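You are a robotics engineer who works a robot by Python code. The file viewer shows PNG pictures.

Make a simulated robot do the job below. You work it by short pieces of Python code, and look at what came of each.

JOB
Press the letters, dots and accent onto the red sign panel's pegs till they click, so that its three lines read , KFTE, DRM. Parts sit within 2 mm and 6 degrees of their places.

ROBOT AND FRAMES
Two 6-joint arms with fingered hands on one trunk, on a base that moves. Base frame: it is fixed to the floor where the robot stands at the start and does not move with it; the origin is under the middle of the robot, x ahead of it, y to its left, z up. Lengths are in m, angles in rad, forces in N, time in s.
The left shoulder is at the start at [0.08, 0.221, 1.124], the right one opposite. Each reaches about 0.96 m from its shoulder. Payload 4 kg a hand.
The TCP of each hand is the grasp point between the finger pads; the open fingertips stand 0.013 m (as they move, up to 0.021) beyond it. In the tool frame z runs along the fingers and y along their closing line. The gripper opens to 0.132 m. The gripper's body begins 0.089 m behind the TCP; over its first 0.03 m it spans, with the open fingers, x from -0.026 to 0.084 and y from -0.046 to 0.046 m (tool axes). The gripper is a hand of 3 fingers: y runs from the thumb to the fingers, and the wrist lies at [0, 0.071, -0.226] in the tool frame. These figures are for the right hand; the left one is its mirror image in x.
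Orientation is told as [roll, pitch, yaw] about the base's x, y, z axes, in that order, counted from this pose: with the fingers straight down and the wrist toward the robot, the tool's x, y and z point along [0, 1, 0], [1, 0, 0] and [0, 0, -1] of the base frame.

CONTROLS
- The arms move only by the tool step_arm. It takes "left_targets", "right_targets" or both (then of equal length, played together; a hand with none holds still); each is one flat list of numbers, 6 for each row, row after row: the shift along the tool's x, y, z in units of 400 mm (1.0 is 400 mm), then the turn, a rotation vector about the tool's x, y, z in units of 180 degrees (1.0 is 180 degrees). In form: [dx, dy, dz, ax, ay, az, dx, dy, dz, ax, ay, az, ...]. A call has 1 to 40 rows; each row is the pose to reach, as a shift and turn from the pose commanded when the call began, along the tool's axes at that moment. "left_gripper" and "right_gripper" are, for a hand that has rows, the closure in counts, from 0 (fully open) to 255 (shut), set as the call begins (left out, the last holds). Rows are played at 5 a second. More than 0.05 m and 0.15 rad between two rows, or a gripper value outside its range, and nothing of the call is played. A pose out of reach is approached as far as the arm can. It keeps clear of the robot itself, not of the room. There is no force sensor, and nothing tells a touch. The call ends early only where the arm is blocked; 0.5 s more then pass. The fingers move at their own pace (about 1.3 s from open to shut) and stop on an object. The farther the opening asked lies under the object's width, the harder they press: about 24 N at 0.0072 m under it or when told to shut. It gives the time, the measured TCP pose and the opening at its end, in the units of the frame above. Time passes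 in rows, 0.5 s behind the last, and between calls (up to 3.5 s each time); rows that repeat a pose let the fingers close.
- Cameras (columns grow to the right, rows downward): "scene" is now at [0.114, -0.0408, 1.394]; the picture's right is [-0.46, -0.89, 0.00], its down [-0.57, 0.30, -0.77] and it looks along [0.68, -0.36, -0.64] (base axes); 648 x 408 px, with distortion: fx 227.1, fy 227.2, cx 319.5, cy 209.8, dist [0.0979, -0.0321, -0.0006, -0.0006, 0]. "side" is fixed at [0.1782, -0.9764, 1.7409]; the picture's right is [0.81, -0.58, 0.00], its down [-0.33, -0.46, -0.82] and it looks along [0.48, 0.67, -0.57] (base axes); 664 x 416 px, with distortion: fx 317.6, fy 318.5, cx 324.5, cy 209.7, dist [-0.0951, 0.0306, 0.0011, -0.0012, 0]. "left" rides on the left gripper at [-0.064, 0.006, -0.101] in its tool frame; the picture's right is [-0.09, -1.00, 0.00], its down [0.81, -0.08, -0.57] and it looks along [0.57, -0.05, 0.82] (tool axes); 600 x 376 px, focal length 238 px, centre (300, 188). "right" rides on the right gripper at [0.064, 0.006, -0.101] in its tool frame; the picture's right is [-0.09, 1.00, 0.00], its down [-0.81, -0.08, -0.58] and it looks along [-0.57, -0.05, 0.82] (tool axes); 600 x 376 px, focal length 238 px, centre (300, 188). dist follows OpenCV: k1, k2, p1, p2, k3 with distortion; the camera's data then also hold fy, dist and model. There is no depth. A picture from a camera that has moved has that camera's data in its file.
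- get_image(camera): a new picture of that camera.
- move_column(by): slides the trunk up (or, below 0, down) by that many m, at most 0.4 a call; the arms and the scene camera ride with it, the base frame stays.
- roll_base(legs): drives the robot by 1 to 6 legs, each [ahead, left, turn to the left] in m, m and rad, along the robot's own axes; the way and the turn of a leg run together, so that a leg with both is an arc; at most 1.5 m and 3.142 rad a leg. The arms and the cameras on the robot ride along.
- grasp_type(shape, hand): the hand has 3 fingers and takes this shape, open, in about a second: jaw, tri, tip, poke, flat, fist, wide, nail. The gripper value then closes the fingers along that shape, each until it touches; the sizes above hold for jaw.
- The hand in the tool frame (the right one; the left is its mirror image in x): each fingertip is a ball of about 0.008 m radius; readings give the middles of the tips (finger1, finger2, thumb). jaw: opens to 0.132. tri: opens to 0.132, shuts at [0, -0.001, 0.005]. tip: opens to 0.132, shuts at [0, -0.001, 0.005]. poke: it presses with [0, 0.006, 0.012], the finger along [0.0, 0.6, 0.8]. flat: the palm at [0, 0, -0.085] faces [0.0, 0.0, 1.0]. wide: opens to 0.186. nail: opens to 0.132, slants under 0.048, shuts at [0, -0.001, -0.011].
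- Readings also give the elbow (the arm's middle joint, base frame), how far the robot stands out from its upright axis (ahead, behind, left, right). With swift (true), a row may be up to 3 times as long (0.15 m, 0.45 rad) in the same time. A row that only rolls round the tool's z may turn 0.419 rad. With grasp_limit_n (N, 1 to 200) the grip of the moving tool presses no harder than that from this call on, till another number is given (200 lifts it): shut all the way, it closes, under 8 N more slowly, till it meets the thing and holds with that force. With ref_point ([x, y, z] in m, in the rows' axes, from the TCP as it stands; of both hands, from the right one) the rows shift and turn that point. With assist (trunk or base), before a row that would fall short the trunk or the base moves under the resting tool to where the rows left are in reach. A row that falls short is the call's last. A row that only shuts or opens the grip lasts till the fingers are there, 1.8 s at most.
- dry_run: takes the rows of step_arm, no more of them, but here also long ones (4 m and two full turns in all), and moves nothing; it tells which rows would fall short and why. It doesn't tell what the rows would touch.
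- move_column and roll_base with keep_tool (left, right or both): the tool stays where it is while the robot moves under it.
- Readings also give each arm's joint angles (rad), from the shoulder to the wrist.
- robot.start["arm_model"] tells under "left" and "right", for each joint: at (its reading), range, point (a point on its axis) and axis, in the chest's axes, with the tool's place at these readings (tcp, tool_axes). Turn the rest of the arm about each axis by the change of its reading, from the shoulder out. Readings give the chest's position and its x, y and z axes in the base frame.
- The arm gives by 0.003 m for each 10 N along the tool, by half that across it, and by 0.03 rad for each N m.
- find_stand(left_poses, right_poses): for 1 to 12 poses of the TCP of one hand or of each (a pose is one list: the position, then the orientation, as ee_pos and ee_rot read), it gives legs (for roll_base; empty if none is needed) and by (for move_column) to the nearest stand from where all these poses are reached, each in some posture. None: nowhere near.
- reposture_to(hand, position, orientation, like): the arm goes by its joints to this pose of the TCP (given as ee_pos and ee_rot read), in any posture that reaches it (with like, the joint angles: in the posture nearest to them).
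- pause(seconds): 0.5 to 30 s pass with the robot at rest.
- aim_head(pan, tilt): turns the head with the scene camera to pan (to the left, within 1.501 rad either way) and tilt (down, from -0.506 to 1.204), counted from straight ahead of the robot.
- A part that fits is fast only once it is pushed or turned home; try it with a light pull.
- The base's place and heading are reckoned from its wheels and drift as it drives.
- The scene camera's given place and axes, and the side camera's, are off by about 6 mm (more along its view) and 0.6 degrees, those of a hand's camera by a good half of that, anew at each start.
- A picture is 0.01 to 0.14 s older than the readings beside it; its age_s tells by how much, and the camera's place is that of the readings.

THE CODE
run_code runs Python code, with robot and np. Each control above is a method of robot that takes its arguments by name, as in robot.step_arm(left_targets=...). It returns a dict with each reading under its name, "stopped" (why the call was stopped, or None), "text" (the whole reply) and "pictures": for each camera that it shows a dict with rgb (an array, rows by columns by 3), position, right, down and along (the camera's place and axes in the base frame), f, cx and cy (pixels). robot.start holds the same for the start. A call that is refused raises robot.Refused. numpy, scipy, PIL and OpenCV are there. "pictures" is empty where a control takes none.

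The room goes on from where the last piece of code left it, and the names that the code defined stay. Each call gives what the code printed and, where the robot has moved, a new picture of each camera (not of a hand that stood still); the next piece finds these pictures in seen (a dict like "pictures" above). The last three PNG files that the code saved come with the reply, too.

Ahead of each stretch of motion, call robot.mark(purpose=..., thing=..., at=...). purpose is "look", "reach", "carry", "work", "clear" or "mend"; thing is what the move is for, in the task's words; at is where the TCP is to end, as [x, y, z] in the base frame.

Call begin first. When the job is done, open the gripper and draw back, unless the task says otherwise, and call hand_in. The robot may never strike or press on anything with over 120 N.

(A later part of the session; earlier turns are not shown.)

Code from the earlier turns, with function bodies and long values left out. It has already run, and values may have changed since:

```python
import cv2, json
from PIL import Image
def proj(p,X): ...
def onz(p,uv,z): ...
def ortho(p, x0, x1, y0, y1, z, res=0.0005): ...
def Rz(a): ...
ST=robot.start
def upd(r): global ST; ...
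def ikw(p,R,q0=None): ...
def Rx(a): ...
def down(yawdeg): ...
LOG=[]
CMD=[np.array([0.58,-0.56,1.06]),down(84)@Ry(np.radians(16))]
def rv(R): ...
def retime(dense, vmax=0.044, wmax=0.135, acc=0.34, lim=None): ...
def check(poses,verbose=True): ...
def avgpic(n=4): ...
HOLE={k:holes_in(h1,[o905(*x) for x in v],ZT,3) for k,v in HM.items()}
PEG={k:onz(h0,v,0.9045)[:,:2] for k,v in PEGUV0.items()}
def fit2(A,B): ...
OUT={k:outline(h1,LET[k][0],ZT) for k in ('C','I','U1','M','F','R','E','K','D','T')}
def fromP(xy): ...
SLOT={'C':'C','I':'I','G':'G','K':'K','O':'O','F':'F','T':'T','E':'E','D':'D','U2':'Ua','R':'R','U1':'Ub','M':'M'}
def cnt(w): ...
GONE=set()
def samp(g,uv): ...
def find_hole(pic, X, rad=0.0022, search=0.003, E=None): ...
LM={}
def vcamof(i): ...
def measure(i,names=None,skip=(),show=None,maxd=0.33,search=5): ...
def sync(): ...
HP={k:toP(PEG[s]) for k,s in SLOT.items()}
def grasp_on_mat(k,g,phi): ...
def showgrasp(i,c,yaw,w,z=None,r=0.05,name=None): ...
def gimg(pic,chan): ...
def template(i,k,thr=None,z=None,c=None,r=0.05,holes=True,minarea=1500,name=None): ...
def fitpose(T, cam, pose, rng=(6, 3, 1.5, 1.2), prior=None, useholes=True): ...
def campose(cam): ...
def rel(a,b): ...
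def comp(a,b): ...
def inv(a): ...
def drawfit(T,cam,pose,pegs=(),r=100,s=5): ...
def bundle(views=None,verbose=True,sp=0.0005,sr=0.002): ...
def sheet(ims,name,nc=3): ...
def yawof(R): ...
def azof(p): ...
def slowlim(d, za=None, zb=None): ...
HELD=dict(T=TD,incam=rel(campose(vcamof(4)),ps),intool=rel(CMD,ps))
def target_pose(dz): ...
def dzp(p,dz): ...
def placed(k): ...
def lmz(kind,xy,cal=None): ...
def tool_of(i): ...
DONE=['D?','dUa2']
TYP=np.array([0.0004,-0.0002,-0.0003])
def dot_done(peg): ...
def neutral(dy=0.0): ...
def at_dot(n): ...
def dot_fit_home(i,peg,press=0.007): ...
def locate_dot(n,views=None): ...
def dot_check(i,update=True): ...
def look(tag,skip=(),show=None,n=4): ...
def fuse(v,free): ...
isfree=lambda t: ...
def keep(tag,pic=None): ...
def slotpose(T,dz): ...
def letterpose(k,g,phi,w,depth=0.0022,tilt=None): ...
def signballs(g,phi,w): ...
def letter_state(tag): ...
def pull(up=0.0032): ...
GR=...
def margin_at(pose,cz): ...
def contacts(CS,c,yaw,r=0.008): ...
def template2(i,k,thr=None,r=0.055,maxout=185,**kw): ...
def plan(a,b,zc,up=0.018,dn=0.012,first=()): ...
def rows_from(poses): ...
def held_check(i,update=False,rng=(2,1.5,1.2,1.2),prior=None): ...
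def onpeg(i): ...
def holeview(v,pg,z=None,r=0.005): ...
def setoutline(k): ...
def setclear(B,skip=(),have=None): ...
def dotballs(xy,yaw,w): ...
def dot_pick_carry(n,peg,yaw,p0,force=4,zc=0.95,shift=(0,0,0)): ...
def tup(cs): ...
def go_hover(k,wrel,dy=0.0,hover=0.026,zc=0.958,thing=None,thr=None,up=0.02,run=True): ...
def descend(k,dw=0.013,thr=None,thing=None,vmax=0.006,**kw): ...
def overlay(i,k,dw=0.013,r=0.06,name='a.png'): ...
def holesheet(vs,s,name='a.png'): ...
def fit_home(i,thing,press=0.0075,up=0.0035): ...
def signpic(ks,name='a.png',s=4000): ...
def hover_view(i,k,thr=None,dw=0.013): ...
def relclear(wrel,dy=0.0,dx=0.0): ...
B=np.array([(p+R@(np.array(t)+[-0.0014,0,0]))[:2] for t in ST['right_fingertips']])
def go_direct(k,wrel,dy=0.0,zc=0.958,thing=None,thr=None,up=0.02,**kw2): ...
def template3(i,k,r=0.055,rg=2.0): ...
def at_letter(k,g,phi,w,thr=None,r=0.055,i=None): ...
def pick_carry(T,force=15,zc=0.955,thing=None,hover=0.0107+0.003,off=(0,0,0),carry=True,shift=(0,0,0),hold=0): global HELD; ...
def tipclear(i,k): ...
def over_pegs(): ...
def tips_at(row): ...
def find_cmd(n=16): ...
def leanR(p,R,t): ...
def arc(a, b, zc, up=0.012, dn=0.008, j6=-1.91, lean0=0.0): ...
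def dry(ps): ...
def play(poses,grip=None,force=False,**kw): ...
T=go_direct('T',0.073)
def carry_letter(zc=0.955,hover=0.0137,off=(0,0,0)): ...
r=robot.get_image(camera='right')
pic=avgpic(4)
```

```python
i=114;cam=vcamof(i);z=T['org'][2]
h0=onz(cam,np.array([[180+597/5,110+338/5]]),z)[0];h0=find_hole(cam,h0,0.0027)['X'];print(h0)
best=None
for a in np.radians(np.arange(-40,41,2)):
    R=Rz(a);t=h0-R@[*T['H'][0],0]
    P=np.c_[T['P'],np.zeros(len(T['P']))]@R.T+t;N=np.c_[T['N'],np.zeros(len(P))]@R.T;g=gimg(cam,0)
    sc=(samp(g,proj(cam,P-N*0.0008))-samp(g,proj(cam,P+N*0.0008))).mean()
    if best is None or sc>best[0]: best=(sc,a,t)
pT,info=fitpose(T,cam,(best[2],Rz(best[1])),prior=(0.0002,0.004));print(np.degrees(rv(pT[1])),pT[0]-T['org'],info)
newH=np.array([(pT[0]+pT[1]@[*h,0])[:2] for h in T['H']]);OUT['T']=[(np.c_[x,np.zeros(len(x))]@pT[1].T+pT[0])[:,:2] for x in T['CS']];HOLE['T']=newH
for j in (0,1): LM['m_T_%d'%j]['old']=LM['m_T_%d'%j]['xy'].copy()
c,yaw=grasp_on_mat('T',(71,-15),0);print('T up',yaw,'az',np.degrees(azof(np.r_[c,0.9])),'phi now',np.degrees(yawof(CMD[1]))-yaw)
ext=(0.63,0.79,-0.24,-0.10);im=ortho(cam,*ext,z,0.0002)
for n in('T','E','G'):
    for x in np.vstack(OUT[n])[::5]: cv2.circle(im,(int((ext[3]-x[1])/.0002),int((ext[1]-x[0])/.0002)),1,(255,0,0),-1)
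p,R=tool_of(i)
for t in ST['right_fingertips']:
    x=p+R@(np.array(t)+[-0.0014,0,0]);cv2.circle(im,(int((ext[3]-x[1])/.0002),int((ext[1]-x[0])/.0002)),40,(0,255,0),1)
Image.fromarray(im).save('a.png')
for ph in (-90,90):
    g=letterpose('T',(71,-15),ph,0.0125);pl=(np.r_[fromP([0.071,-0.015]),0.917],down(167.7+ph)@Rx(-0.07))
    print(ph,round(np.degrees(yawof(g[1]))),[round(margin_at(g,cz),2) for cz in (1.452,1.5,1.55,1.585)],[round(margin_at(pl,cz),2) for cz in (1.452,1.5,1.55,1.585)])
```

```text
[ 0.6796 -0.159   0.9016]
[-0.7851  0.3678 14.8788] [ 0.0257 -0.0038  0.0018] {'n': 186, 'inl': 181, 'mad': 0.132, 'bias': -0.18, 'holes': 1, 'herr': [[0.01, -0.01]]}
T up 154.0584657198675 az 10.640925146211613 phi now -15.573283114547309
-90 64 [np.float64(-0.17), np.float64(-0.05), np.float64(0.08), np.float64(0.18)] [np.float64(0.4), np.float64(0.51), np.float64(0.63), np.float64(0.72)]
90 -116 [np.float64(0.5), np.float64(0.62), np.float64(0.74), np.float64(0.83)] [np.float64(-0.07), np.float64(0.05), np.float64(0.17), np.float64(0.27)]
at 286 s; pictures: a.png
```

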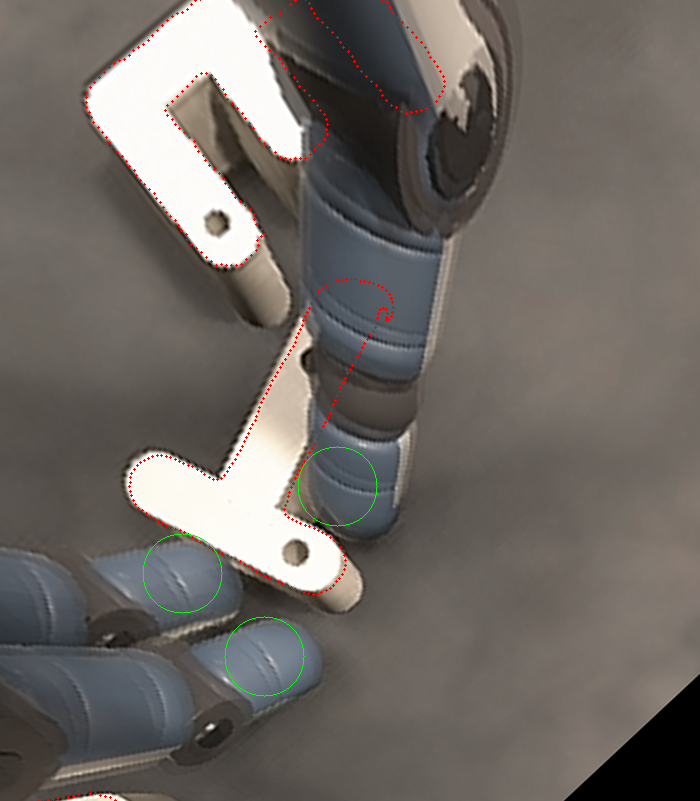

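```python
for j in (0,1):
    LM['m_T_%d'%j]['xy']=LM['m_T_%d'%j].pop('old')
OUT['T']=[x+T['org'][:2] for x in T['CS']];HOLE['T']=T['H']+T['org'][:2]
robot.mark(purpose='mend',thing='letter T',at=CMD[0].tolist())
play([(CMD[0].copy(),CMD[1].copy())]*2,grip=255,grasp_limit_n=15);print(ST['right_fingertips'])
def findT(i,p0,span=12):
    cam=vcamof(i);g=gimg(cam,0);best=None
    for a in np.radians(np.arange(-span,span+1,2)):
        R=Rz(a)@p0[1];P=np.c_[T['P'],np.zeros(len(T['P']))]@R.T+p0[0];N=np.c_[T['N'],np.zeros(len(P))]@R.T
        for dx in np.arange(-0.008,0.0081,0.001):
            for dy in np.arange(-0.008,0.0081,0.001):
                d=np.array([dx,dy,0]);sc=(samp(g,proj(cam,P+d-N*0.0009))-samp(g,proj(cam,P+d+N*0.0009))).mean()
                if best is None or sc>best[0]: best=(sc,(p0[0]+d,R))
    return fitpose(T,cam,best[1],(3,2,1.5,1.2))
i=look('T gripped');p1,info=findT(i,(np.r_[pT[0][:2],T['org'][2]],Rz(np.radians(14.9))))
print(np.round((p1[0]-T['org'])*1e3,2),np.round(np.degrees(rv(p1[1])),2),info)
Image.fromarray(drawfit(T,vcamof(i),p1,r=80,s=6)).save('a.png')
```

```text
rows 2 margin 0.51 elbow z 1.08 maxdq 0.01 err 0.0000 qend [-0.35 -0.08  0.    1.92 -0.58 -1.5  -2.13]
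t 287.0 tcp [ 0.6802 -0.1593  0.9034] err mm [ 0.3 -1.  -0.4] deg [ 0.05 -0.12 -0.18] w 0.0081 chest z 1.4522
[[0.0123, 0.0068, 0.004], [-0.0122, 0.0137, 0.0055], [0.0, -0.0122, 0.0035]]
view 115 T gripped n 3 rms 0.16 seen-cmd mm [ 0.29 -0.06 -0.25] deg [ 0.03 -0.14 -0.15] []
[23.34 -7.67  5.28] [-2.99  0.99 -0.1 ] {'n': 126, 'inl': 112, 'mad': 0.125, 'bias': -0.52, 'holes': 1, 'herr': [[0.06, 0.03]]}
at 287 s; pictures: scene, right, side, a.png
```

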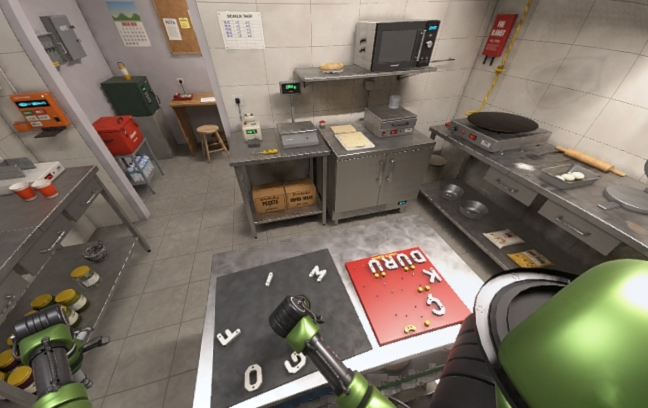

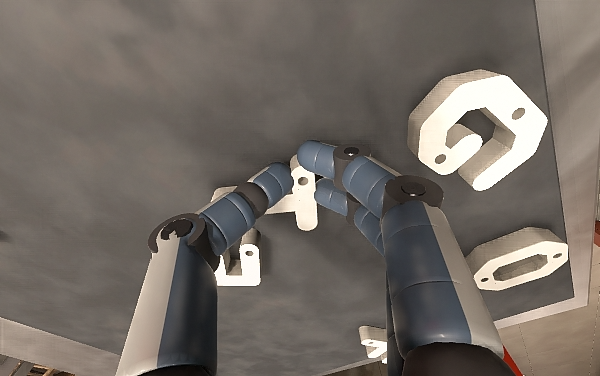

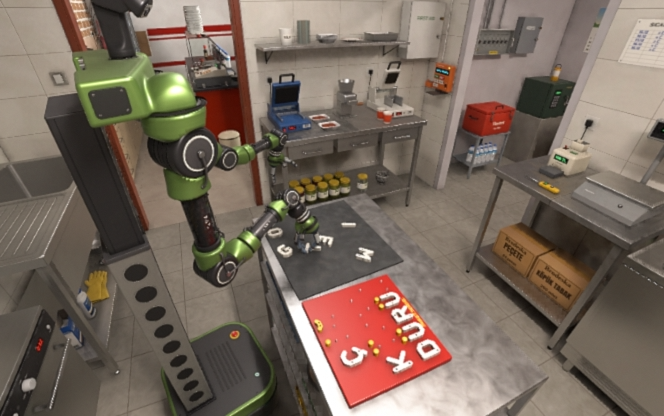

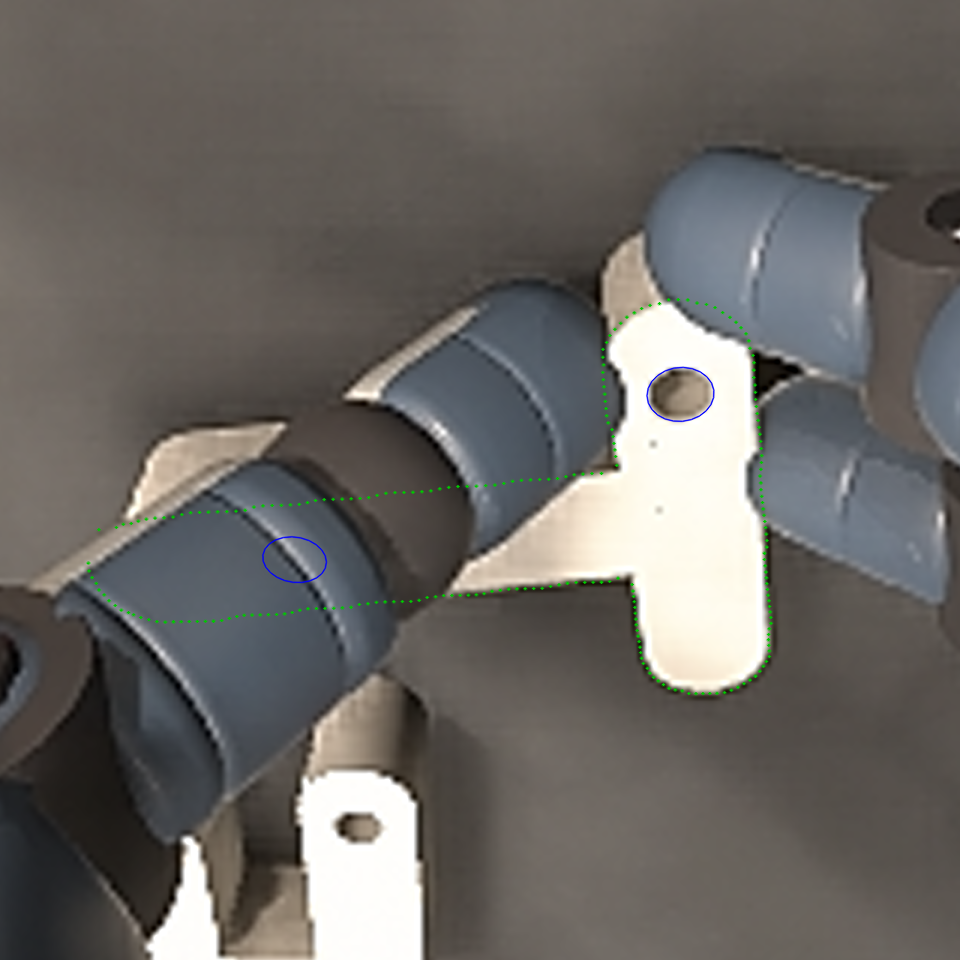

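```python
def placepose(k,g,phi,w):
    th,R,t=fit2(HP[k],PEG[SLOT[k]]);c=R@(np.array(g)/1000)+t;yaw=np.degrees(np.pi/2+th)+phi
    Rr=down(yaw)@Rx(-np.arctan(0.0021/(w+0.014)));return (np.array([*c,0.9155-0.0022])-Rr@[-0.0014,-0.0004,0.0044],Rr)
CZ=(1.452,1.48,1.50,1.52,1.55,1.585)
def mg(p): return [round(float(min(margin_at(p,cz),margin_at(dzp(p,0.015),cz))),2) for cz in CZ]
for k in ('O','F','M','E','I'): print(k,mg(letterpose(k,*GR[k])),mg(placepose(k,*GR[k])))
g=letterpose('T',(71,-15),90,0.0125);print('T',mg((g[0]+[0.023,-0.008,0],g[1])),mg(placepose('T',(71,-15),90,0.0125)))
for ph in (90,80,75,70,65,60,50,45): print('G',ph,mg(letterpose('G',(73,100),ph,0.05)),mg(placepose('G',(73,100),ph,0.05)))
# a clean outline of the G from this close view
TG=template2(114,'G');Image.fromarray(TG['im']).save('a.png')
```

```text
O [0.59, 0.66, 0.71, 0.74, 0.79, 0.85] [0.56, 0.62, 0.67, 0.72, 0.8, 0.8]
F [0.19, 0.26, 0.31, 0.37, 0.19, -1.0] [0.49, 0.53, 0.55, 0.57, 0.61, 0.66]
M [0.64, 0.68, 0.71, 0.74, 0.79, 0.66] [0.33, 0.39, 0.44, 0.49, 0.56, 0.65]
E [0.45, 0.48, 0.5, 0.52, 0.56, 0.62] [0.28, 0.34, 0.39, 0.43, 0.5, 0.59]
I [0.71, 0.6, 0.5, 0.37, -1.0, -1.0] [0.45, 0.52, 0.57, 0.63, 0.7, 0.79]
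T [0.57, 0.63, 0.66, 0.68, 0.72, 0.78] [-0.1, -0.04, 0.01, 0.06, 0.14, 0.23]
G 90 [0.13, 0.14, 0.15, 0.17, 0.19, 0.21] [-0.26, -0.2, -0.15, -0.1, -0.03, 0.06]
G 80 [0.33, 0.36, 0.38, 0.4, 0.43, 0.48] [-0.17, -0.11, -0.06, -0.01, 0.06, 0.14]
G 75 [0.42, 0.46, 0.49, 0.51, 0.55, 0.6] [-0.12, -0.06, -0.01, 0.03, 0.1, 0.19]
G 70 [0.42, 0.5, 0.55, 0.61, 0.66, 0.71] [-0.07, -0.01, 0.03, 0.08, 0.15, 0.23]
G 65 [0.43, 0.5, 0.56, 0.62, 0.71, 0.81] [-0.02, 0.04, 0.08, 0.13, 0.2, 0.28]
G 60 [0.44, 0.51, 0.57, 0.62, 0.72, 0.83] [0.03, 0.09, 0.13, 0.18, 0.25, 0.33]
G 50 [0.46, 0.53, 0.59, 0.64, 0.71, 0.79] [0.13, 0.19, 0.24, 0.28, 0.35, 0.43]
G 45 [0.42, 0.49, 0.54, 0.58, 0.65, 0.74] [0.18, 0.24, 0.29, 0.33, 0.4, 0.48]
at 287 s; pictures: a.png
```

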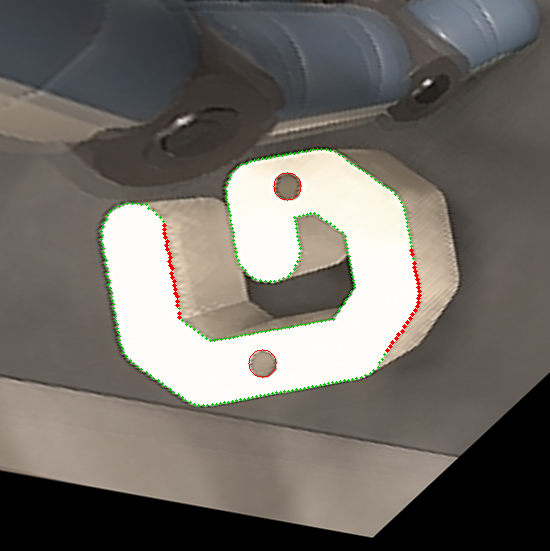

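```python
TG=template(114,'G',r=0.055,thr=222);print(len(TG['P']),TG['H']+TG['org'][:2]-HOLE['G'])
OUTG=[x+TG['org'][:2] for x in TG['CS']]
for ph in (88,90,92):
  for gy in (94,96,97,98,99,100,101,102,104):
    c,yaw=grasp_on_mat('G',(73.5,gy),ph);cs=contacts(OUTG,c,yaw);print(ph,gy,tup(cs),round((cs[0][0]+cs[1][0])/2-cs[2][0],2))
c,yaw=grasp_on_mat('G',(73.5,99),90)
sheet([TG['im'],showgrasp(114,c,yaw,0.047,r=0.055)],'a.png',2)
g=letterpose('E',(134,-13.5),0,0.061);print('E',mg(g),mg(placepose('E',(134,-13.5),0,0.061)))
print('G',mg(letterpose('G',(73.5,99),90,0.047)),mg(placepose('G',(73.5,99),90,0.047)))
```

```text
340 [[-0.  0.]
 [ 0. -0.]]
88 94 [(23.1, 13.0), (24.3, 2.0), (-21.7, -2.0)] 45.4
88 96 [(23.4, 6.0), (24.3, 3.0), (-21.7, -2.0)] 45.55
88 97 [(23.4, 3.0), (24.3, 3.0), (-21.7, 0.0)] 45.55
88 98 [(23.4, 0.0), (24.3, 3.0), (-21.8, 0.0)] 45.65
88 99 [(23.4, 0.0), (24.3, 2.0), (-21.8, -3.0)] 45.65
88 100 [(23.4, 3.0), (24.3, 0.0), (-21.7, -6.0)] 45.55
88 101 [(23.4, 3.0), (24.2, 2.0), (-21.6, -10.0)] 45.4
88 102 [(23.4, 4.0), (24.2, 0.0), (-21.5, -14.0)] 45.3
88 104 [(23.5, 2.0), (24.0, -7.0), (-20.9, -21.0)] 44.65
90 94 [(23.3, 14.0), (23.8, 1.0), (-21.7, 1.0)] 45.25
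90 96 [(23.7, 7.0), (23.8, 0.0), (-21.7, 1.0)] 45.45
90 97 [(23.8, 4.0), (23.8, 0.0), (-21.8, 2.0)] 45.6
90 98 [(23.8, 2.0), (23.8, 0.0), (-21.8, -1.0)] 45.6
90 99 [(23.8, -1.0), (23.8, 0.0), (-21.7, -4.0)] 45.5
90 100 [(23.8, -3.0), (23.8, -1.0), (-21.6, -8.0)] 45.4
90 101 [(23.8, 1.0), (23.8, -2.0), (-21.4, -11.0)] 45.2
90 102 [(23.8, 1.0), (23.8, -1.0), (-21.2, -15.0)] 45.0
90 104 [(23.8, 1.0), (23.7, -5.0), (-20.5, -24.0)] 44.25
92 94 [(23.4, 15.0), (23.4, 0.0), (-21.7, 3.0)] 45.1
92 96 [(23.9, 9.0), (23.4, -1.0), (-21.8, 3.0)] 45.45
92 97 [(24.1, 6.0), (23.4, -1.0), (-21.8, 2.0)] 45.55
92 98 [(24.2, 3.0), (23.4, -3.0), (-21.7, -2.0)] 45.5
92 99 [(24.3, -1.0), (23.4, -1.0), (-21.6, -6.0)] 45.45
92 100 [(24.3, -4.0), (23.4, -1.0), (-21.4, -9.0)] 45.25
92 101 [(24.2, -5.0), (23.4, -2.0), (-21.2, -13.0)] 45.0
92 102 [(24.2, -2.0), (23.4, -4.0), (-20.9, -18.0)] 44.7
92 104 [(24.3, 0.0), (23.4, -4.0), (-20.0, -26.0)] 43.85
E [-0.1, -0.04, 0.01, 0.06, 0.15, 0.25] [0.23, 0.25, 0.26, 0.28, 0.3, 0.34]
G [0.12, 0.14, 0.15, 0.16, 0.18, 0.21] [-0.26, -0.19, -0.15, -0.1, -0.02, 0.06]
at 287 s; pictures: a.png
```

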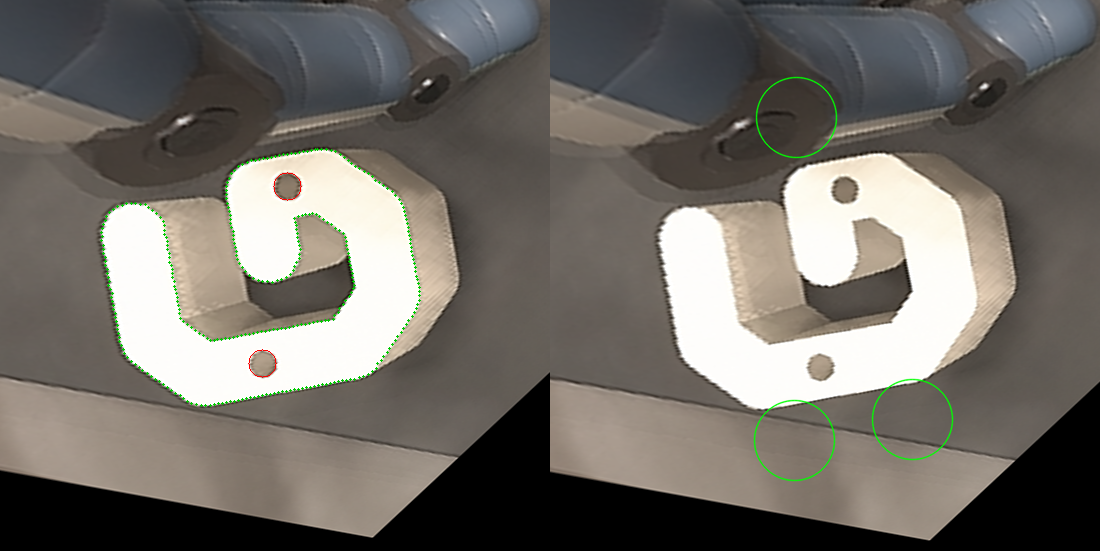

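```python
OUT['G']=OUTG;GR['G']=((72.5,97.3),89.5,0.0456)
g=letterpose('G',*GR['G']);a=(CMD[0].copy(),CMD[1].copy());ps,kw=plan(a,dzp(g,0.024),0.938,up=0.018,dn=0.002,first=[a])
robot.mark(purpose='reach',thing='letter G',at=g[0].tolist())
play(ps,grip=cnt(0.058),grasp_limit_n=200,**kw)
old=(CMD[0].copy(),CMD[1].copy())
r=upd(robot.move_column(by=0.134,keep_tool='right'));print(r['text'][:1500])
CMD[0],CMD[1]=find_cmd();print(np.round((CMD[0]-old[0])*1e3,2),np.round(np.degrees(rv(CMD[1]@old[1].T)),2))
i=look('over G',show='b.png');overlay(i,'G');
```

```text
rows 13 margin 0.12 elbow z 1.08 maxdq 0.11 err 0.0000 qend [-0.43 -0.29  0.    2.19 -0.17 -1.25 -2.88]
t 291.1 tcp [ 0.6055 -0.1137  0.9282] err mm [-0.7 -0.1  0.4] deg [-0.39 -0.08 -0.18] w 0.0575 chest z 1.4522
clock: 293.9
left_ee_pos: [0.9127, 0.428, 1.0568]
left_ee_rot: [0.184, -0.464, -0.043]
left_gripper_width: 0.132
left_shape: jaw
left_fingertips: [[-0.0115, 0.0742, 0.0045], [0.012, 0.074, 0.0048], [-0.0002, -0.0754, 0.0034]]
left_joint angles: [0.311, 0.635, 0.0, 0.995, -0.22, -1.801, -0.284]
left_elbow: [0.5454, 0.2835, 1.304]
right_ee_pos: [0.6058, -0.1139, 0.9273]
right_ee_rot: [0.005, -0.036, -2.972]
right_gripper_width: 0.0575
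right_shape: tri
right_fingertips: [[0.0119, 0.0363, 0.0047], [-0.012, 0.0375, 0.005], [-0.0008, -0.0378, 0.0043]]
right_joint angles: [-0.443, -0.305, 0.0, 1.808, -0.227, -0.869, -2.779]
right_elbow: [0.2365, -0.2675, 1.2148]
trunk travel left (down, up): [-0.838, 0.002]
robot x, y, heading: [0.2241, -0.0158, 0.004]
stands out: [0.769, 0.29, 0.466, 0.319]
chest position: [0.2279, -0.0131, 1.5864]
chest axes: [[1.0, 0.0, -0.0022], [0.0, 1.0, -0.0006], [0.0022, 0.0006, 1.0]]
head pan, tilt: [-0.482, 0.693]
cmd-measured [0.09 0.14 0.65] [0.297 0.002 0.124] rms mm 0.26
[-0.29 -0.12  0.19] [ 0.01 -0.   -0.  ]
view 116 over G n 5 rms 0.37 seen-cmd mm [-0.12  0.05 -0.54] deg [-0.36  0.04 -0.17] []
contacts [(22.7, 4.0), (22.9, 1.0), (-22.8, 1.0)] {'G': 6.4}
at 294 s; pictures: scene, right, left, side, b.png, a.png
```

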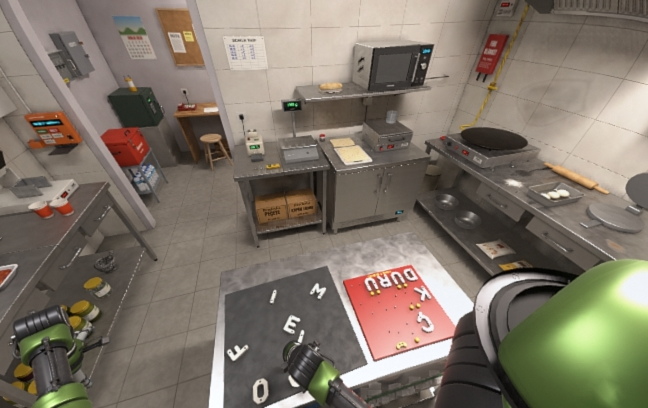

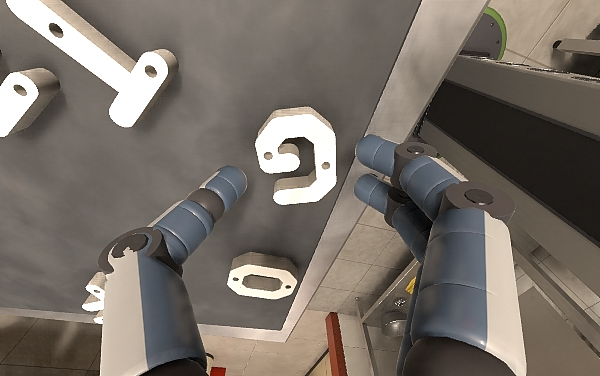

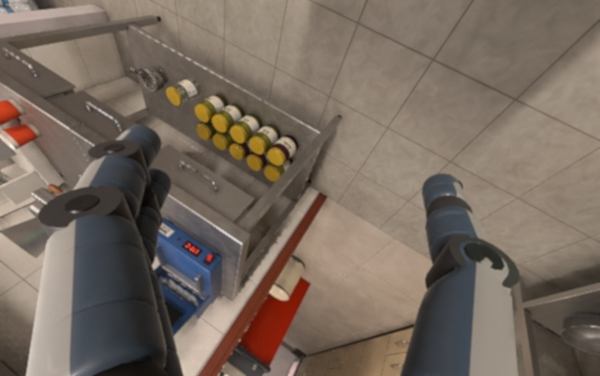

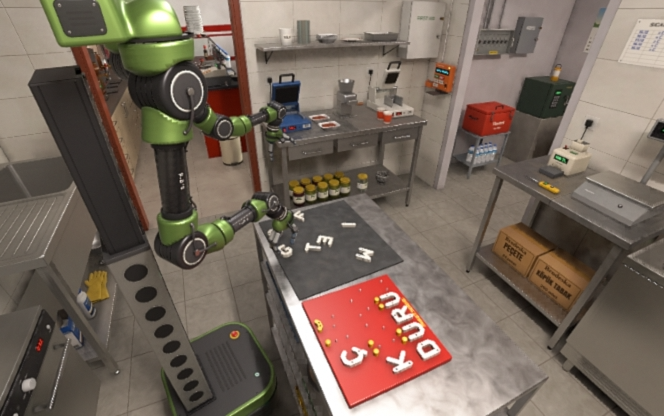

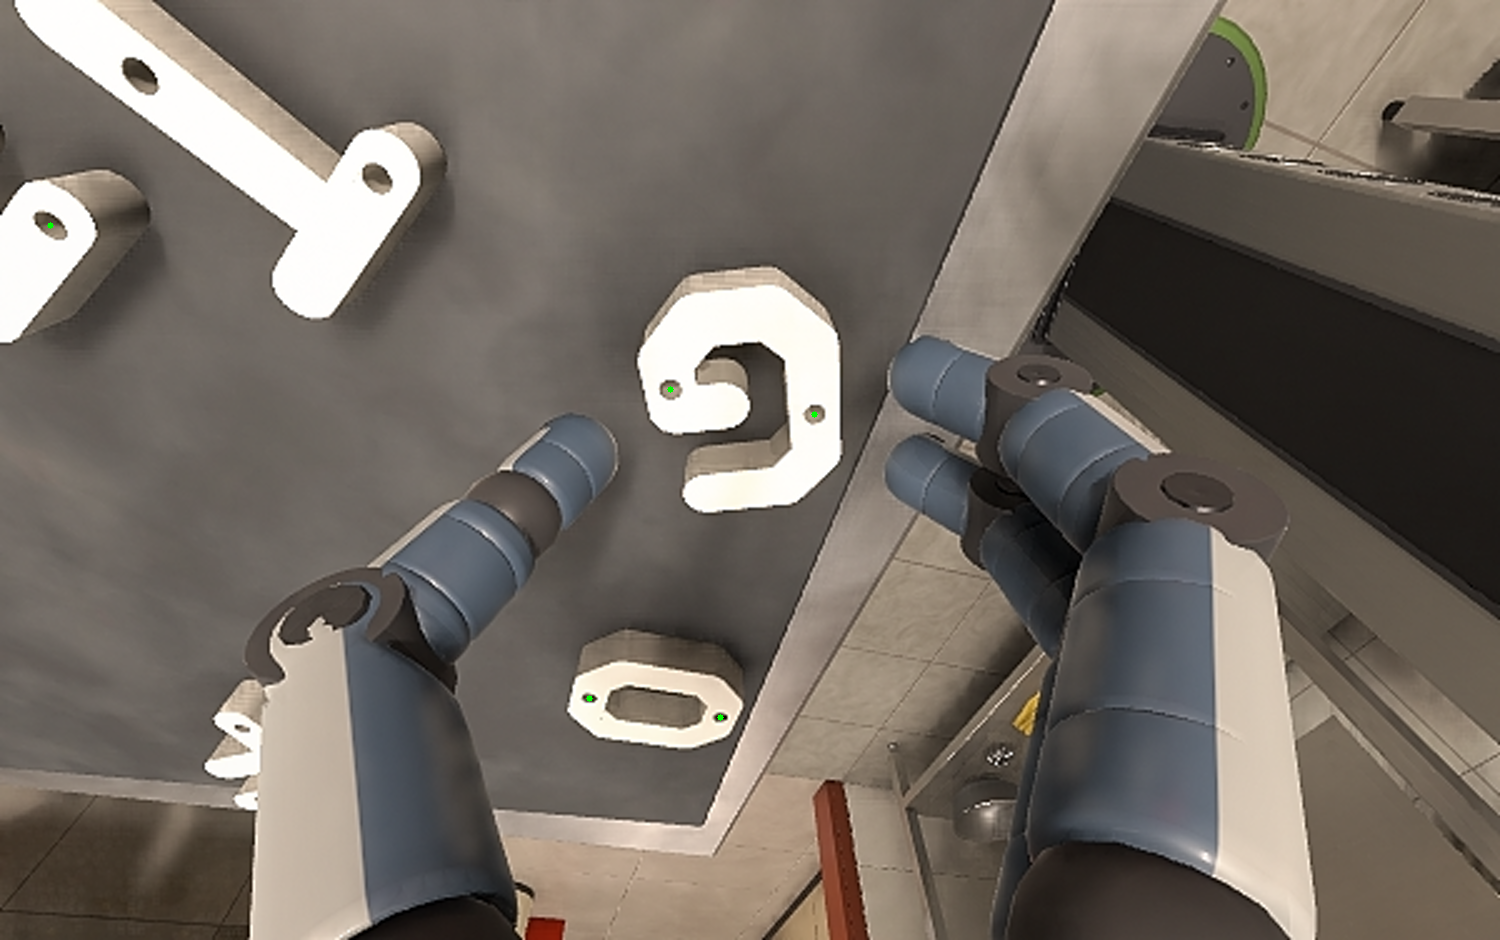

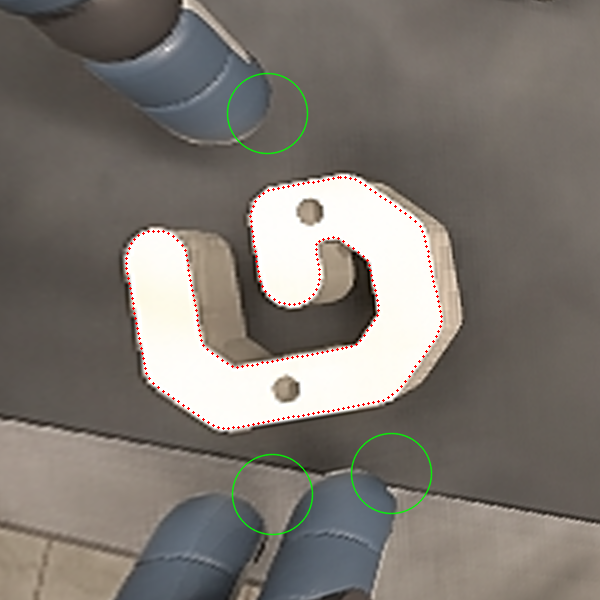

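```python
cam=vcamof(116);z=lmz('mat',HOLE['T'][0])
Hn=np.array([find_hole(cam,onz(cam,np.array([uv])/2.5,z)[0],0.0027)['X'][:2] for uv in ((377,178),(139,75))]);print(Hn,np.linalg.norm(Hn[0]-Hn[1]),np.linalg.norm(PEG['T'][0]-PEG['T'][1]))
# the T's old landmarks stay with the old pictures under another name
for j in (0,1):
    LM['mold_T_%d'%j]=LM.pop('m_T_%d'%j);LM['m_T_%d'%j]=dict(xy=Hn[j].copy(),kind='mat')
    for v in LOG:
        if 'm_T_%d'%j in v.get('obs',{}): v['obs']['mold_T_%d'%j]=v['obs'].pop('m_T_%d'%j)
GONE.discard('T');sync();measure(116);bundle(verbose=True)
GR['T']=((71,-18),89.5,0.0125);overlay(116,'T');print(grasp_on_mat('T',*GR['T'][:2]))
def plan(a,b,zc,up=0.018,dn=0.012,first=(),j6=-1.91):
    d=arc(a,b,zc,up=up,dn=dn,j6=j6);lim=slowlim(d,za=1,zb=1)
    for wm in (0.135,0.147,0.16,0.175,0.19,0.21):
        ps=list(first)+retime(d,wmax=wm,lim=lim)
        if len(ps)<=40: break
    W=np.array(rows_from(ps)).reshape(-1,6)[:,3:]*np.pi
    return ps,(dict(swift=True) if wm>0.148 or np.linalg.norm(np.diff(W,axis=0),axis=1).max()>0.149 else {})
g=letterpose('G',*GR['G']);pl=placepose('G',*GR['G'])
ps,kw=plan(g,dzp(pl,0.0145),0.96,j6=-1.95);check(ps)
q=np.array(ST['right_joint angles'])
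for p,R in ps:
    q,e,m,P=ikw(p,R,q);print(np.round(p,3),round(np.degrees(np.arccos(-R[2,2]))),np.round(q,2))
print(robot.dry_run(right_targets=rows_from([g]+ps[2:]+[pl]))['text'][:400])
```

```text
[[ 0.6801 -0.1563]
 [ 0.7162 -0.1702]] 0.03864794923143963 0.03855079449693937
mount [ 0.67 -2.29 -3.13] [-0.34 -0.11 -0.03] ZT 0.9018 ZP 0.9019 ZS 0.9157 tilt [ 0.0004 -0.0006]
 view 116 over G n 7 rms 0.33 d mm [-0.57  0.18  0.07] deg [-0.04  0.07  0.  ] []
contacts [(6.5, -1.0), (6.3, -3.0), (-6.6, 3.0)] {'E': 3.7, 'T': 3.7}
(array([ 0.7112, -0.1657]), np.float64(-131.81669904720977))
lean 32 deg (need 21)
rows 39 margin 0.04 elbow z 1.21 maxdq 0.18 err 0.0000 qend [ 0.92  0.06  0.    1.46  0.53 -1.93  0.97]
[ 0.606 -0.114  0.908] 2 [-0.43 -0.29  0.    1.73 -0.22 -0.81 -2.79]
[ 0.606 -0.114  0.918] 2 [-0.43 -0.3   0.    1.77 -0.21 -0.84 -2.79]
[ 0.606 -0.117  0.937] 1 [-0.43 -0.31  0.    1.84 -0.22 -0.88 -2.77]
[ 0.604 -0.13   0.95 ] 1 [-0.41 -0.34  0.    1.89 -0.3  -0.91 -2.65]
[ 0.602 -0.146  0.956] 2 [-0.4  -0.37  0.    1.93 -0.4  -0.94 -2.47]
[ 0.601 -0.16   0.959] 4 [-0.38 -0.39  0.    1.94 -0.49 -0.97 -2.3 ]
[ 0.599 -0.173  0.96 ] 5 [-0.37 -0.41  0.    1.95 -0.57 -1.01 -2.13]
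[ 0.598 -0.185  0.96 ] 7 [-0.36 -0.42  0.    1.95 -0.64 -1.06 -1.97]
[ 0.596 -0.197  0.96 ] 9 [-0.35 -0.42  0.    1.95 -0.69 -1.12 -1.82]
[ 0.595 -0.208  0.96 ] 10 [-0.33 -0.43  0.    1.95 -0.73 -1.18 -1.68]
[ 0.594 -0.219  0.96 ] 12 [-0.32 -0.43  0.    1.95 -0.75 -1.25 -1.55]
[ 0.592 -0.229  0.96 ] 14 [-0.29 -0.43  0.    1.95 -0.76 -1.31 -1.42]
[ 0.591 -0.24   0.96 ] 16 [-0.27 -0.43  0.    1.95 -0.76 -1.37 -1.31]
[ 0.59 -0.25  0.96] 18 [-0.24 -0.43  0.    1.95 -0.75 -1.43 -1.19]
[ 0.589 -0.26   0.96 ] 20 [-0.2  -0.42  0.    1.95 -0.72 -1.48 -1.09]
[ 0.587 -0.27   0.96 ] 21 [-0.16 -0.42  0.    1.95 -0.69 -1.52 -0.98]
[ 0.586 -0.28   0.96 ] 23 [-0.12 -0.42  0.    1.95 -0.66 -1.56 -0.88]
[ 0.585 -0.289  0.96 ] 25 [-0.07 -0.42  0.    1.95 -0.61 -1.59 -0.78]
[ 0.584 -0.299  0.96 ] 26 [-0.02 -0.42  0.    1.95 -0.56 -1.61 -0.68]
[ 0.583 -0.309  0.96 ] 28 [ 0.04 -0.41  0.    1.96 -0.51 -1.63 -0.59]
[ 0.582 -0.319  0.96 ] 29 [ 0.09 -0.41  0.    1.96 -0.45 -1.65 -0.5 ]
[ 0.58  -0.329  0.96 ] 31 [ 0.15 -0.41  0.    1.96 -0.39 -1.65 -0.41]
[ 0.579 -0.339  0.96 ] 32 [ 0.22 -0.41  0.    1.96 -0.32 -1.66 -0.33]
[ 0.578 -0.349  0.96 ] 33 [ 0.28 -0.4   0.    1.96 -0.25 -1.66 -0.25]
[ 0.577 -0.359  0.96 ] 34 [ 0.35 -0.4   0.    1.96 -0.17 -1.67 -0.17]
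[ 0.575 -0.37   0.96 ] 34 [ 0.42 -0.39  0.    1.96 -0.1  -1.67 -0.1 ]
[ 0.574 -0.38   0.96 ] 34 [ 0.49 -0.38  0.    1.95 -0.02 -1.68 -0.03]
[ 0.573 -0.391  0.96 ] 33 [ 0.55 -0.36  0.    1.94  0.05 -1.7   0.05]
[ 0.571 -0.403  0.96 ] 32 [ 0.62 -0.34  0.    1.92  0.13 -1.72  0.13]
[ 0.57  -0.414  0.96 ] 30 [ 0.67 -0.31  0.    1.91  0.2  -1.74  0.22]
[ 0.569 -0.426  0.96 ] 28 [ 0.73 -0.28  0.    1.88  0.27 -1.78  0.33]
[ 0.567 -0.438  0.96 ] 25 [ 0.78 -0.23  0.    1.85  0.33 -1.82  0.44]
[ 0.566 -0.45   0.959] 21 [ 0.82 -0.18  0.    1.8   0.39 -1.86  0.56]
[ 0.564 -0.463  0.958] 16 [ 0.86 -0.13  0.    1.75  0.44 -1.9   0.69]
[ 0.563 -0.475  0.956] 10 [ 0.89 -0.06  0.    1.67  0.49 -1.94  0.82]
[ 0.561 -0.486  0.953] 5 [ 0.91  0.01  0.    1.59  0.52 -1.96  0.93]
[ 0.561 -0.493  0.946] 2 [ 0.92  0.05  0.    1.52  0.54 -1.96  0.98]
[ 0.56  -0.493  0.937] 2 [ 0.92  0.06  0.    1.48  0.53 -1.94  0.97]
[ 0.56  -0.493  0.932] 2 [ 0.92  0.06  0.    1.46  0.53 -1.93  0.97]
every row is in reach
right fingertips at the last pose, as now bent (base frame): [[0.564, -0.532, 0.914], [0.54, -0.527, 0.914], [0.569, -0.456, 0.912]]
at 294 s; pictures: scene, side, a.png
```

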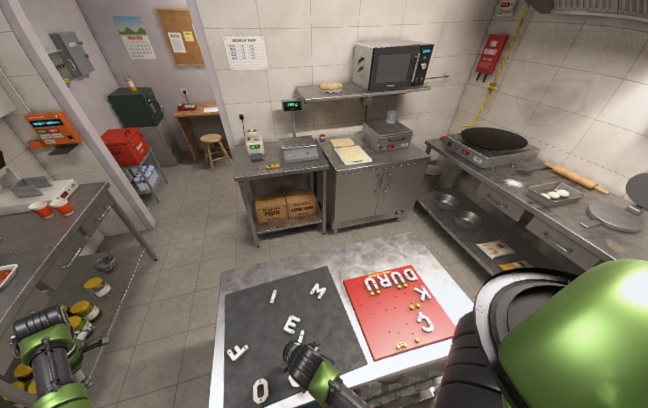

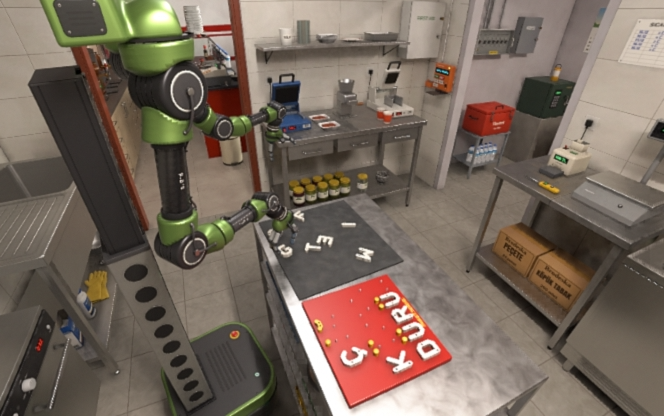

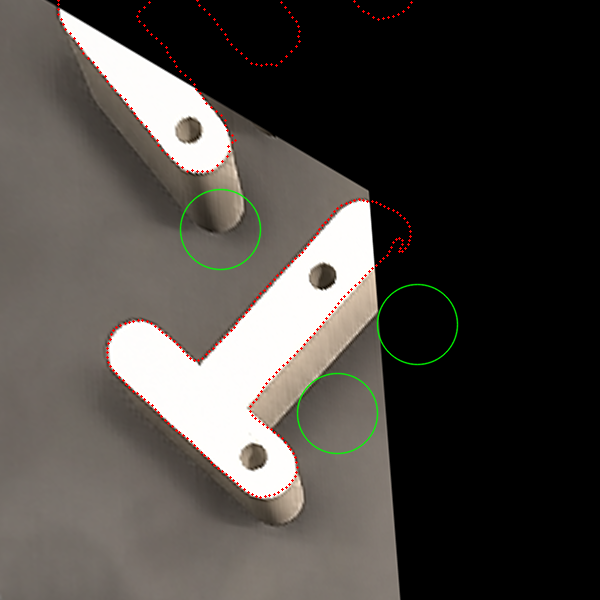

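```python
T=descend('G',dw=0.0124)
```

```text
rows 7 margin 0.20 elbow z 1.22 maxdq 0.02 err 0.0000 qend [-0.43 -0.29  0.    1.72 -0.22 -0.8  -2.78]
t 295.7 tcp [ 0.6061 -0.1133  0.9043] err mm [-0.1  0.4  0.5] deg [-0.29 -0.   -0.18] w 0.0575 chest z 1.5864
view 117 at_G n 3 rms 0.54 seen-cmd mm [0.34 0.11 0.53] deg [-0.28 -0.11 -0.3 ] []
grasp centre in tool [-1.3  0.1] yaw err 0.3 edge pts 357
contacts [(23.6, 6.0), (23.7, 0.0), (-23.2, 3.0)]
at 296 s; pictures: scene, right, side, a.png
```

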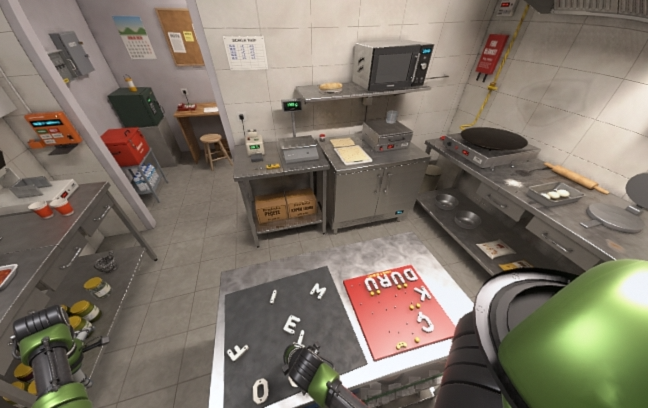

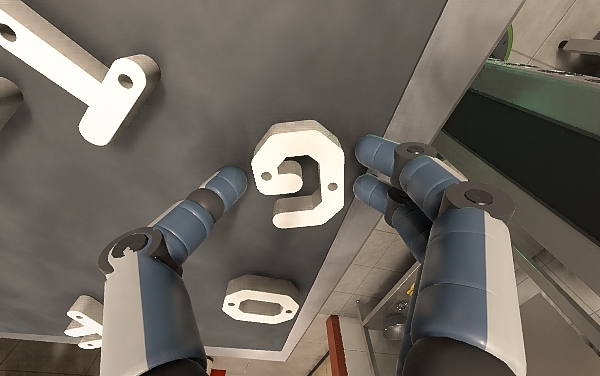

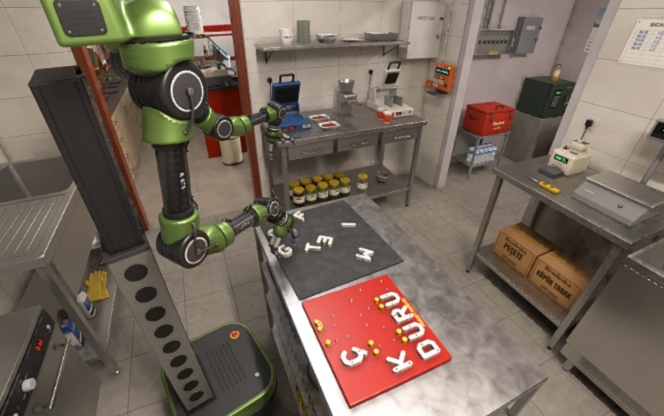

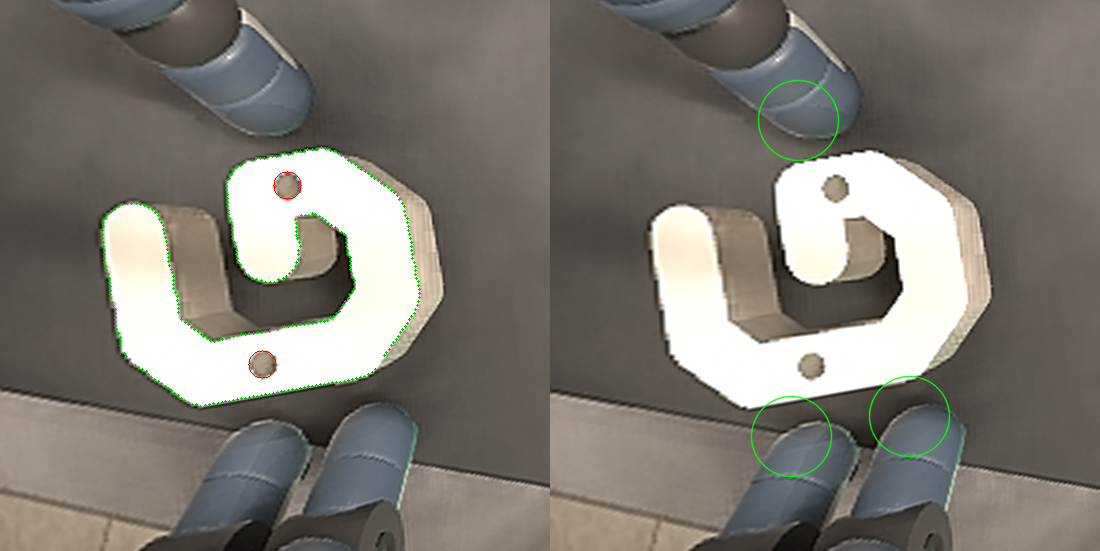

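```python
pick_carry(T,force=15,carry=False,shift=CMD[1]@[-0.0005,0,-0.0001])
```

```text
rows 1 margin 0.22 elbow z 1.22 maxdq 0.02 err 0.0000 qend [-0.43 -0.29  0.    1.72 -0.22 -0.8  -2.78]
t 297.2 tcp [ 0.6059 -0.1134  0.904 ] err mm [-0.2 -0.2  0.1] deg [-0.29 -0.   -0.18] w 0.0438 chest z 1.5864
[[0.012, 0.0288, 0.0049], [-0.0114, 0.0287, 0.0046], [0.0001, -0.0289, 0.0033]]
view 118 G gripped n 1 rms 0.04 seen-cmd mm [-0.04 -0.38  0.11] deg [-0.29 -0.06 -0.25] []
moved [ 0.08  1.36 -0.83] [0.78 0.38 0.34] {'n': 333, 'inl': 310, 'mad': 0.125, 'bias': -0.01, 'holes': 2, 'herr': [[0.29, 0.1], [-0.02, 0.01]]}
at 297 s; pictures: scene, right, side, a.png
```

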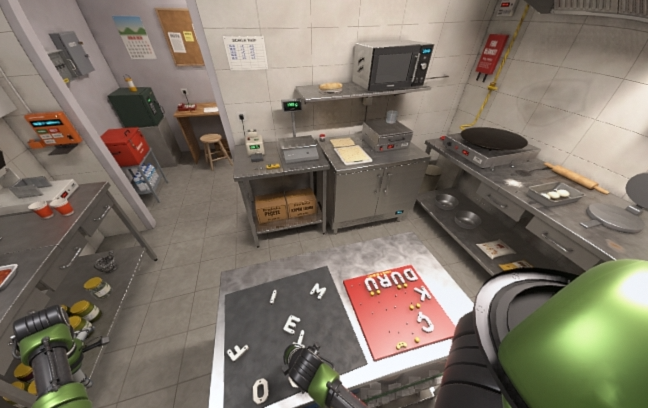

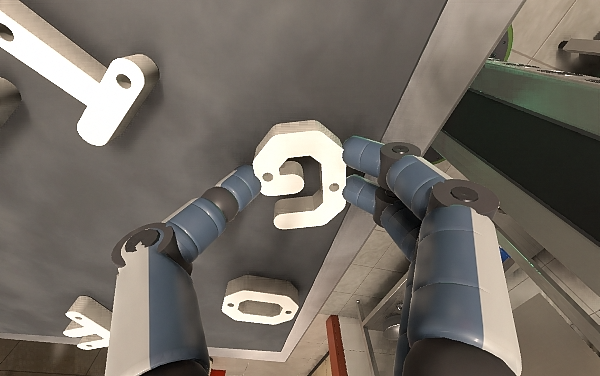

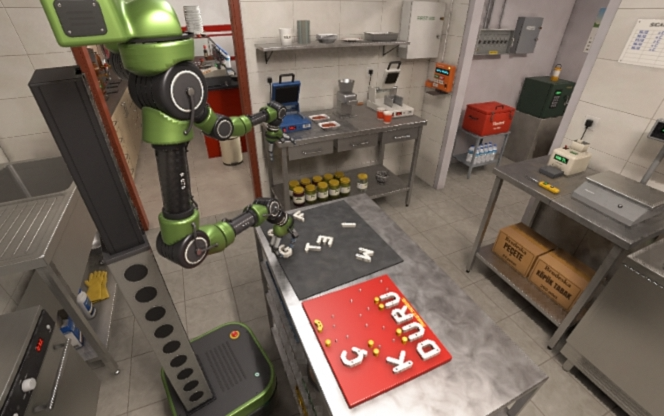

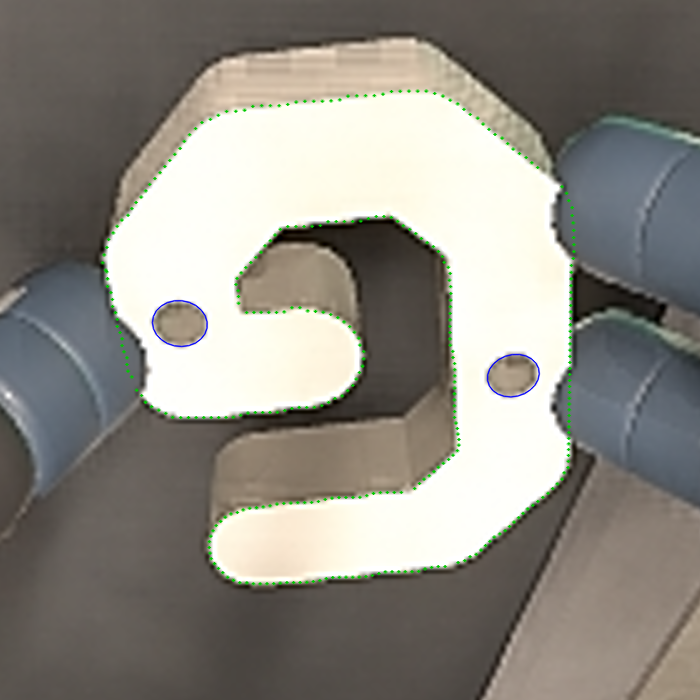

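```python
def carry_letter(zc=0.955,hover=0.0137,off=(0,0,0),j6=-1.91):
    T=HELD['T'];goal=comp(target_pose(hover),inv(HELD['intool']));goal=(goal[0]-TYP+goal[1]@np.array(off),goal[1])
    ps,kw=plan(CMD,goal,zc,j6=j6)
    C=np.vstack(T['CS']);low=[]
    for p in ps:
        t,R=comp(p,HELD['intool']);X=np.c_[C,np.full(len(C),-0.013)]@R.T+t;low.append(X[:,2].min())
    lean=max(np.degrees(np.arccos(-R[2,2])) for p,R in ps)
    print('lowest point on the way %.3f'%min(low[4:-3]),'lean %.0f'%lean,kw)
    if min(low[4:-3])<0.921 or lean>55: raise RuntimeError('bad path')
    robot.mark(purpose='carry',thing=HELD['thing'],at=(goal[0]-[0,0,hover]).tolist())
    play(ps,**kw);print(ST['right_fingertips'])
    return over_pegs()
i=carry_letter(zc=0.96,hover=0.015,j6=-1.95)
```

```text
lean 32 deg (need 19)
lowest point on the way 0.934 lean 34 {'swift': True}
rows 39 margin 0.05 elbow z 1.21 maxdq 0.17 err 0.0000 qend [ 0.92  0.05  0.    1.47  0.52 -1.93  0.97]
t 306.1 tcp [ 0.56   -0.4919  0.9323] err mm [-0.1 -0.1  0.5] deg [-0.23  0.14 -0.01] w 0.0429 chest z 1.5857
[[0.0126, 0.0278, 0.0043], [-0.0115, 0.0283, 0.0051], [-0.0006, -0.0298, 0.0039]]
view 119 G over pegs n 3 rms 0.52 seen-cmd mm [ 0.26 -0.44 -0.14] deg [-0.2   0.15  0.02] []
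in hand: holes moved (tool xy, mm) [([-0.19, -1.08], 0.07, 20), ([0.58, -0.79], 0.06, 23)] | fit shift [ 0.11 -1.04  0.22] deg [-0.85 -0.8   0.08] {'n': 159, 'inl': 147, 'mad': 0.134, 'bias': -0.0, 'holes': 0}
above seat 14.89 mm hole-peg xy mm [[-0.04, 0.57], [0.0, 0.54]] tilt/yaw deg [-0.85  1.12 -0.1 ]
tips room {}
at 306 s; pictures: scene, right, side, a.png
```

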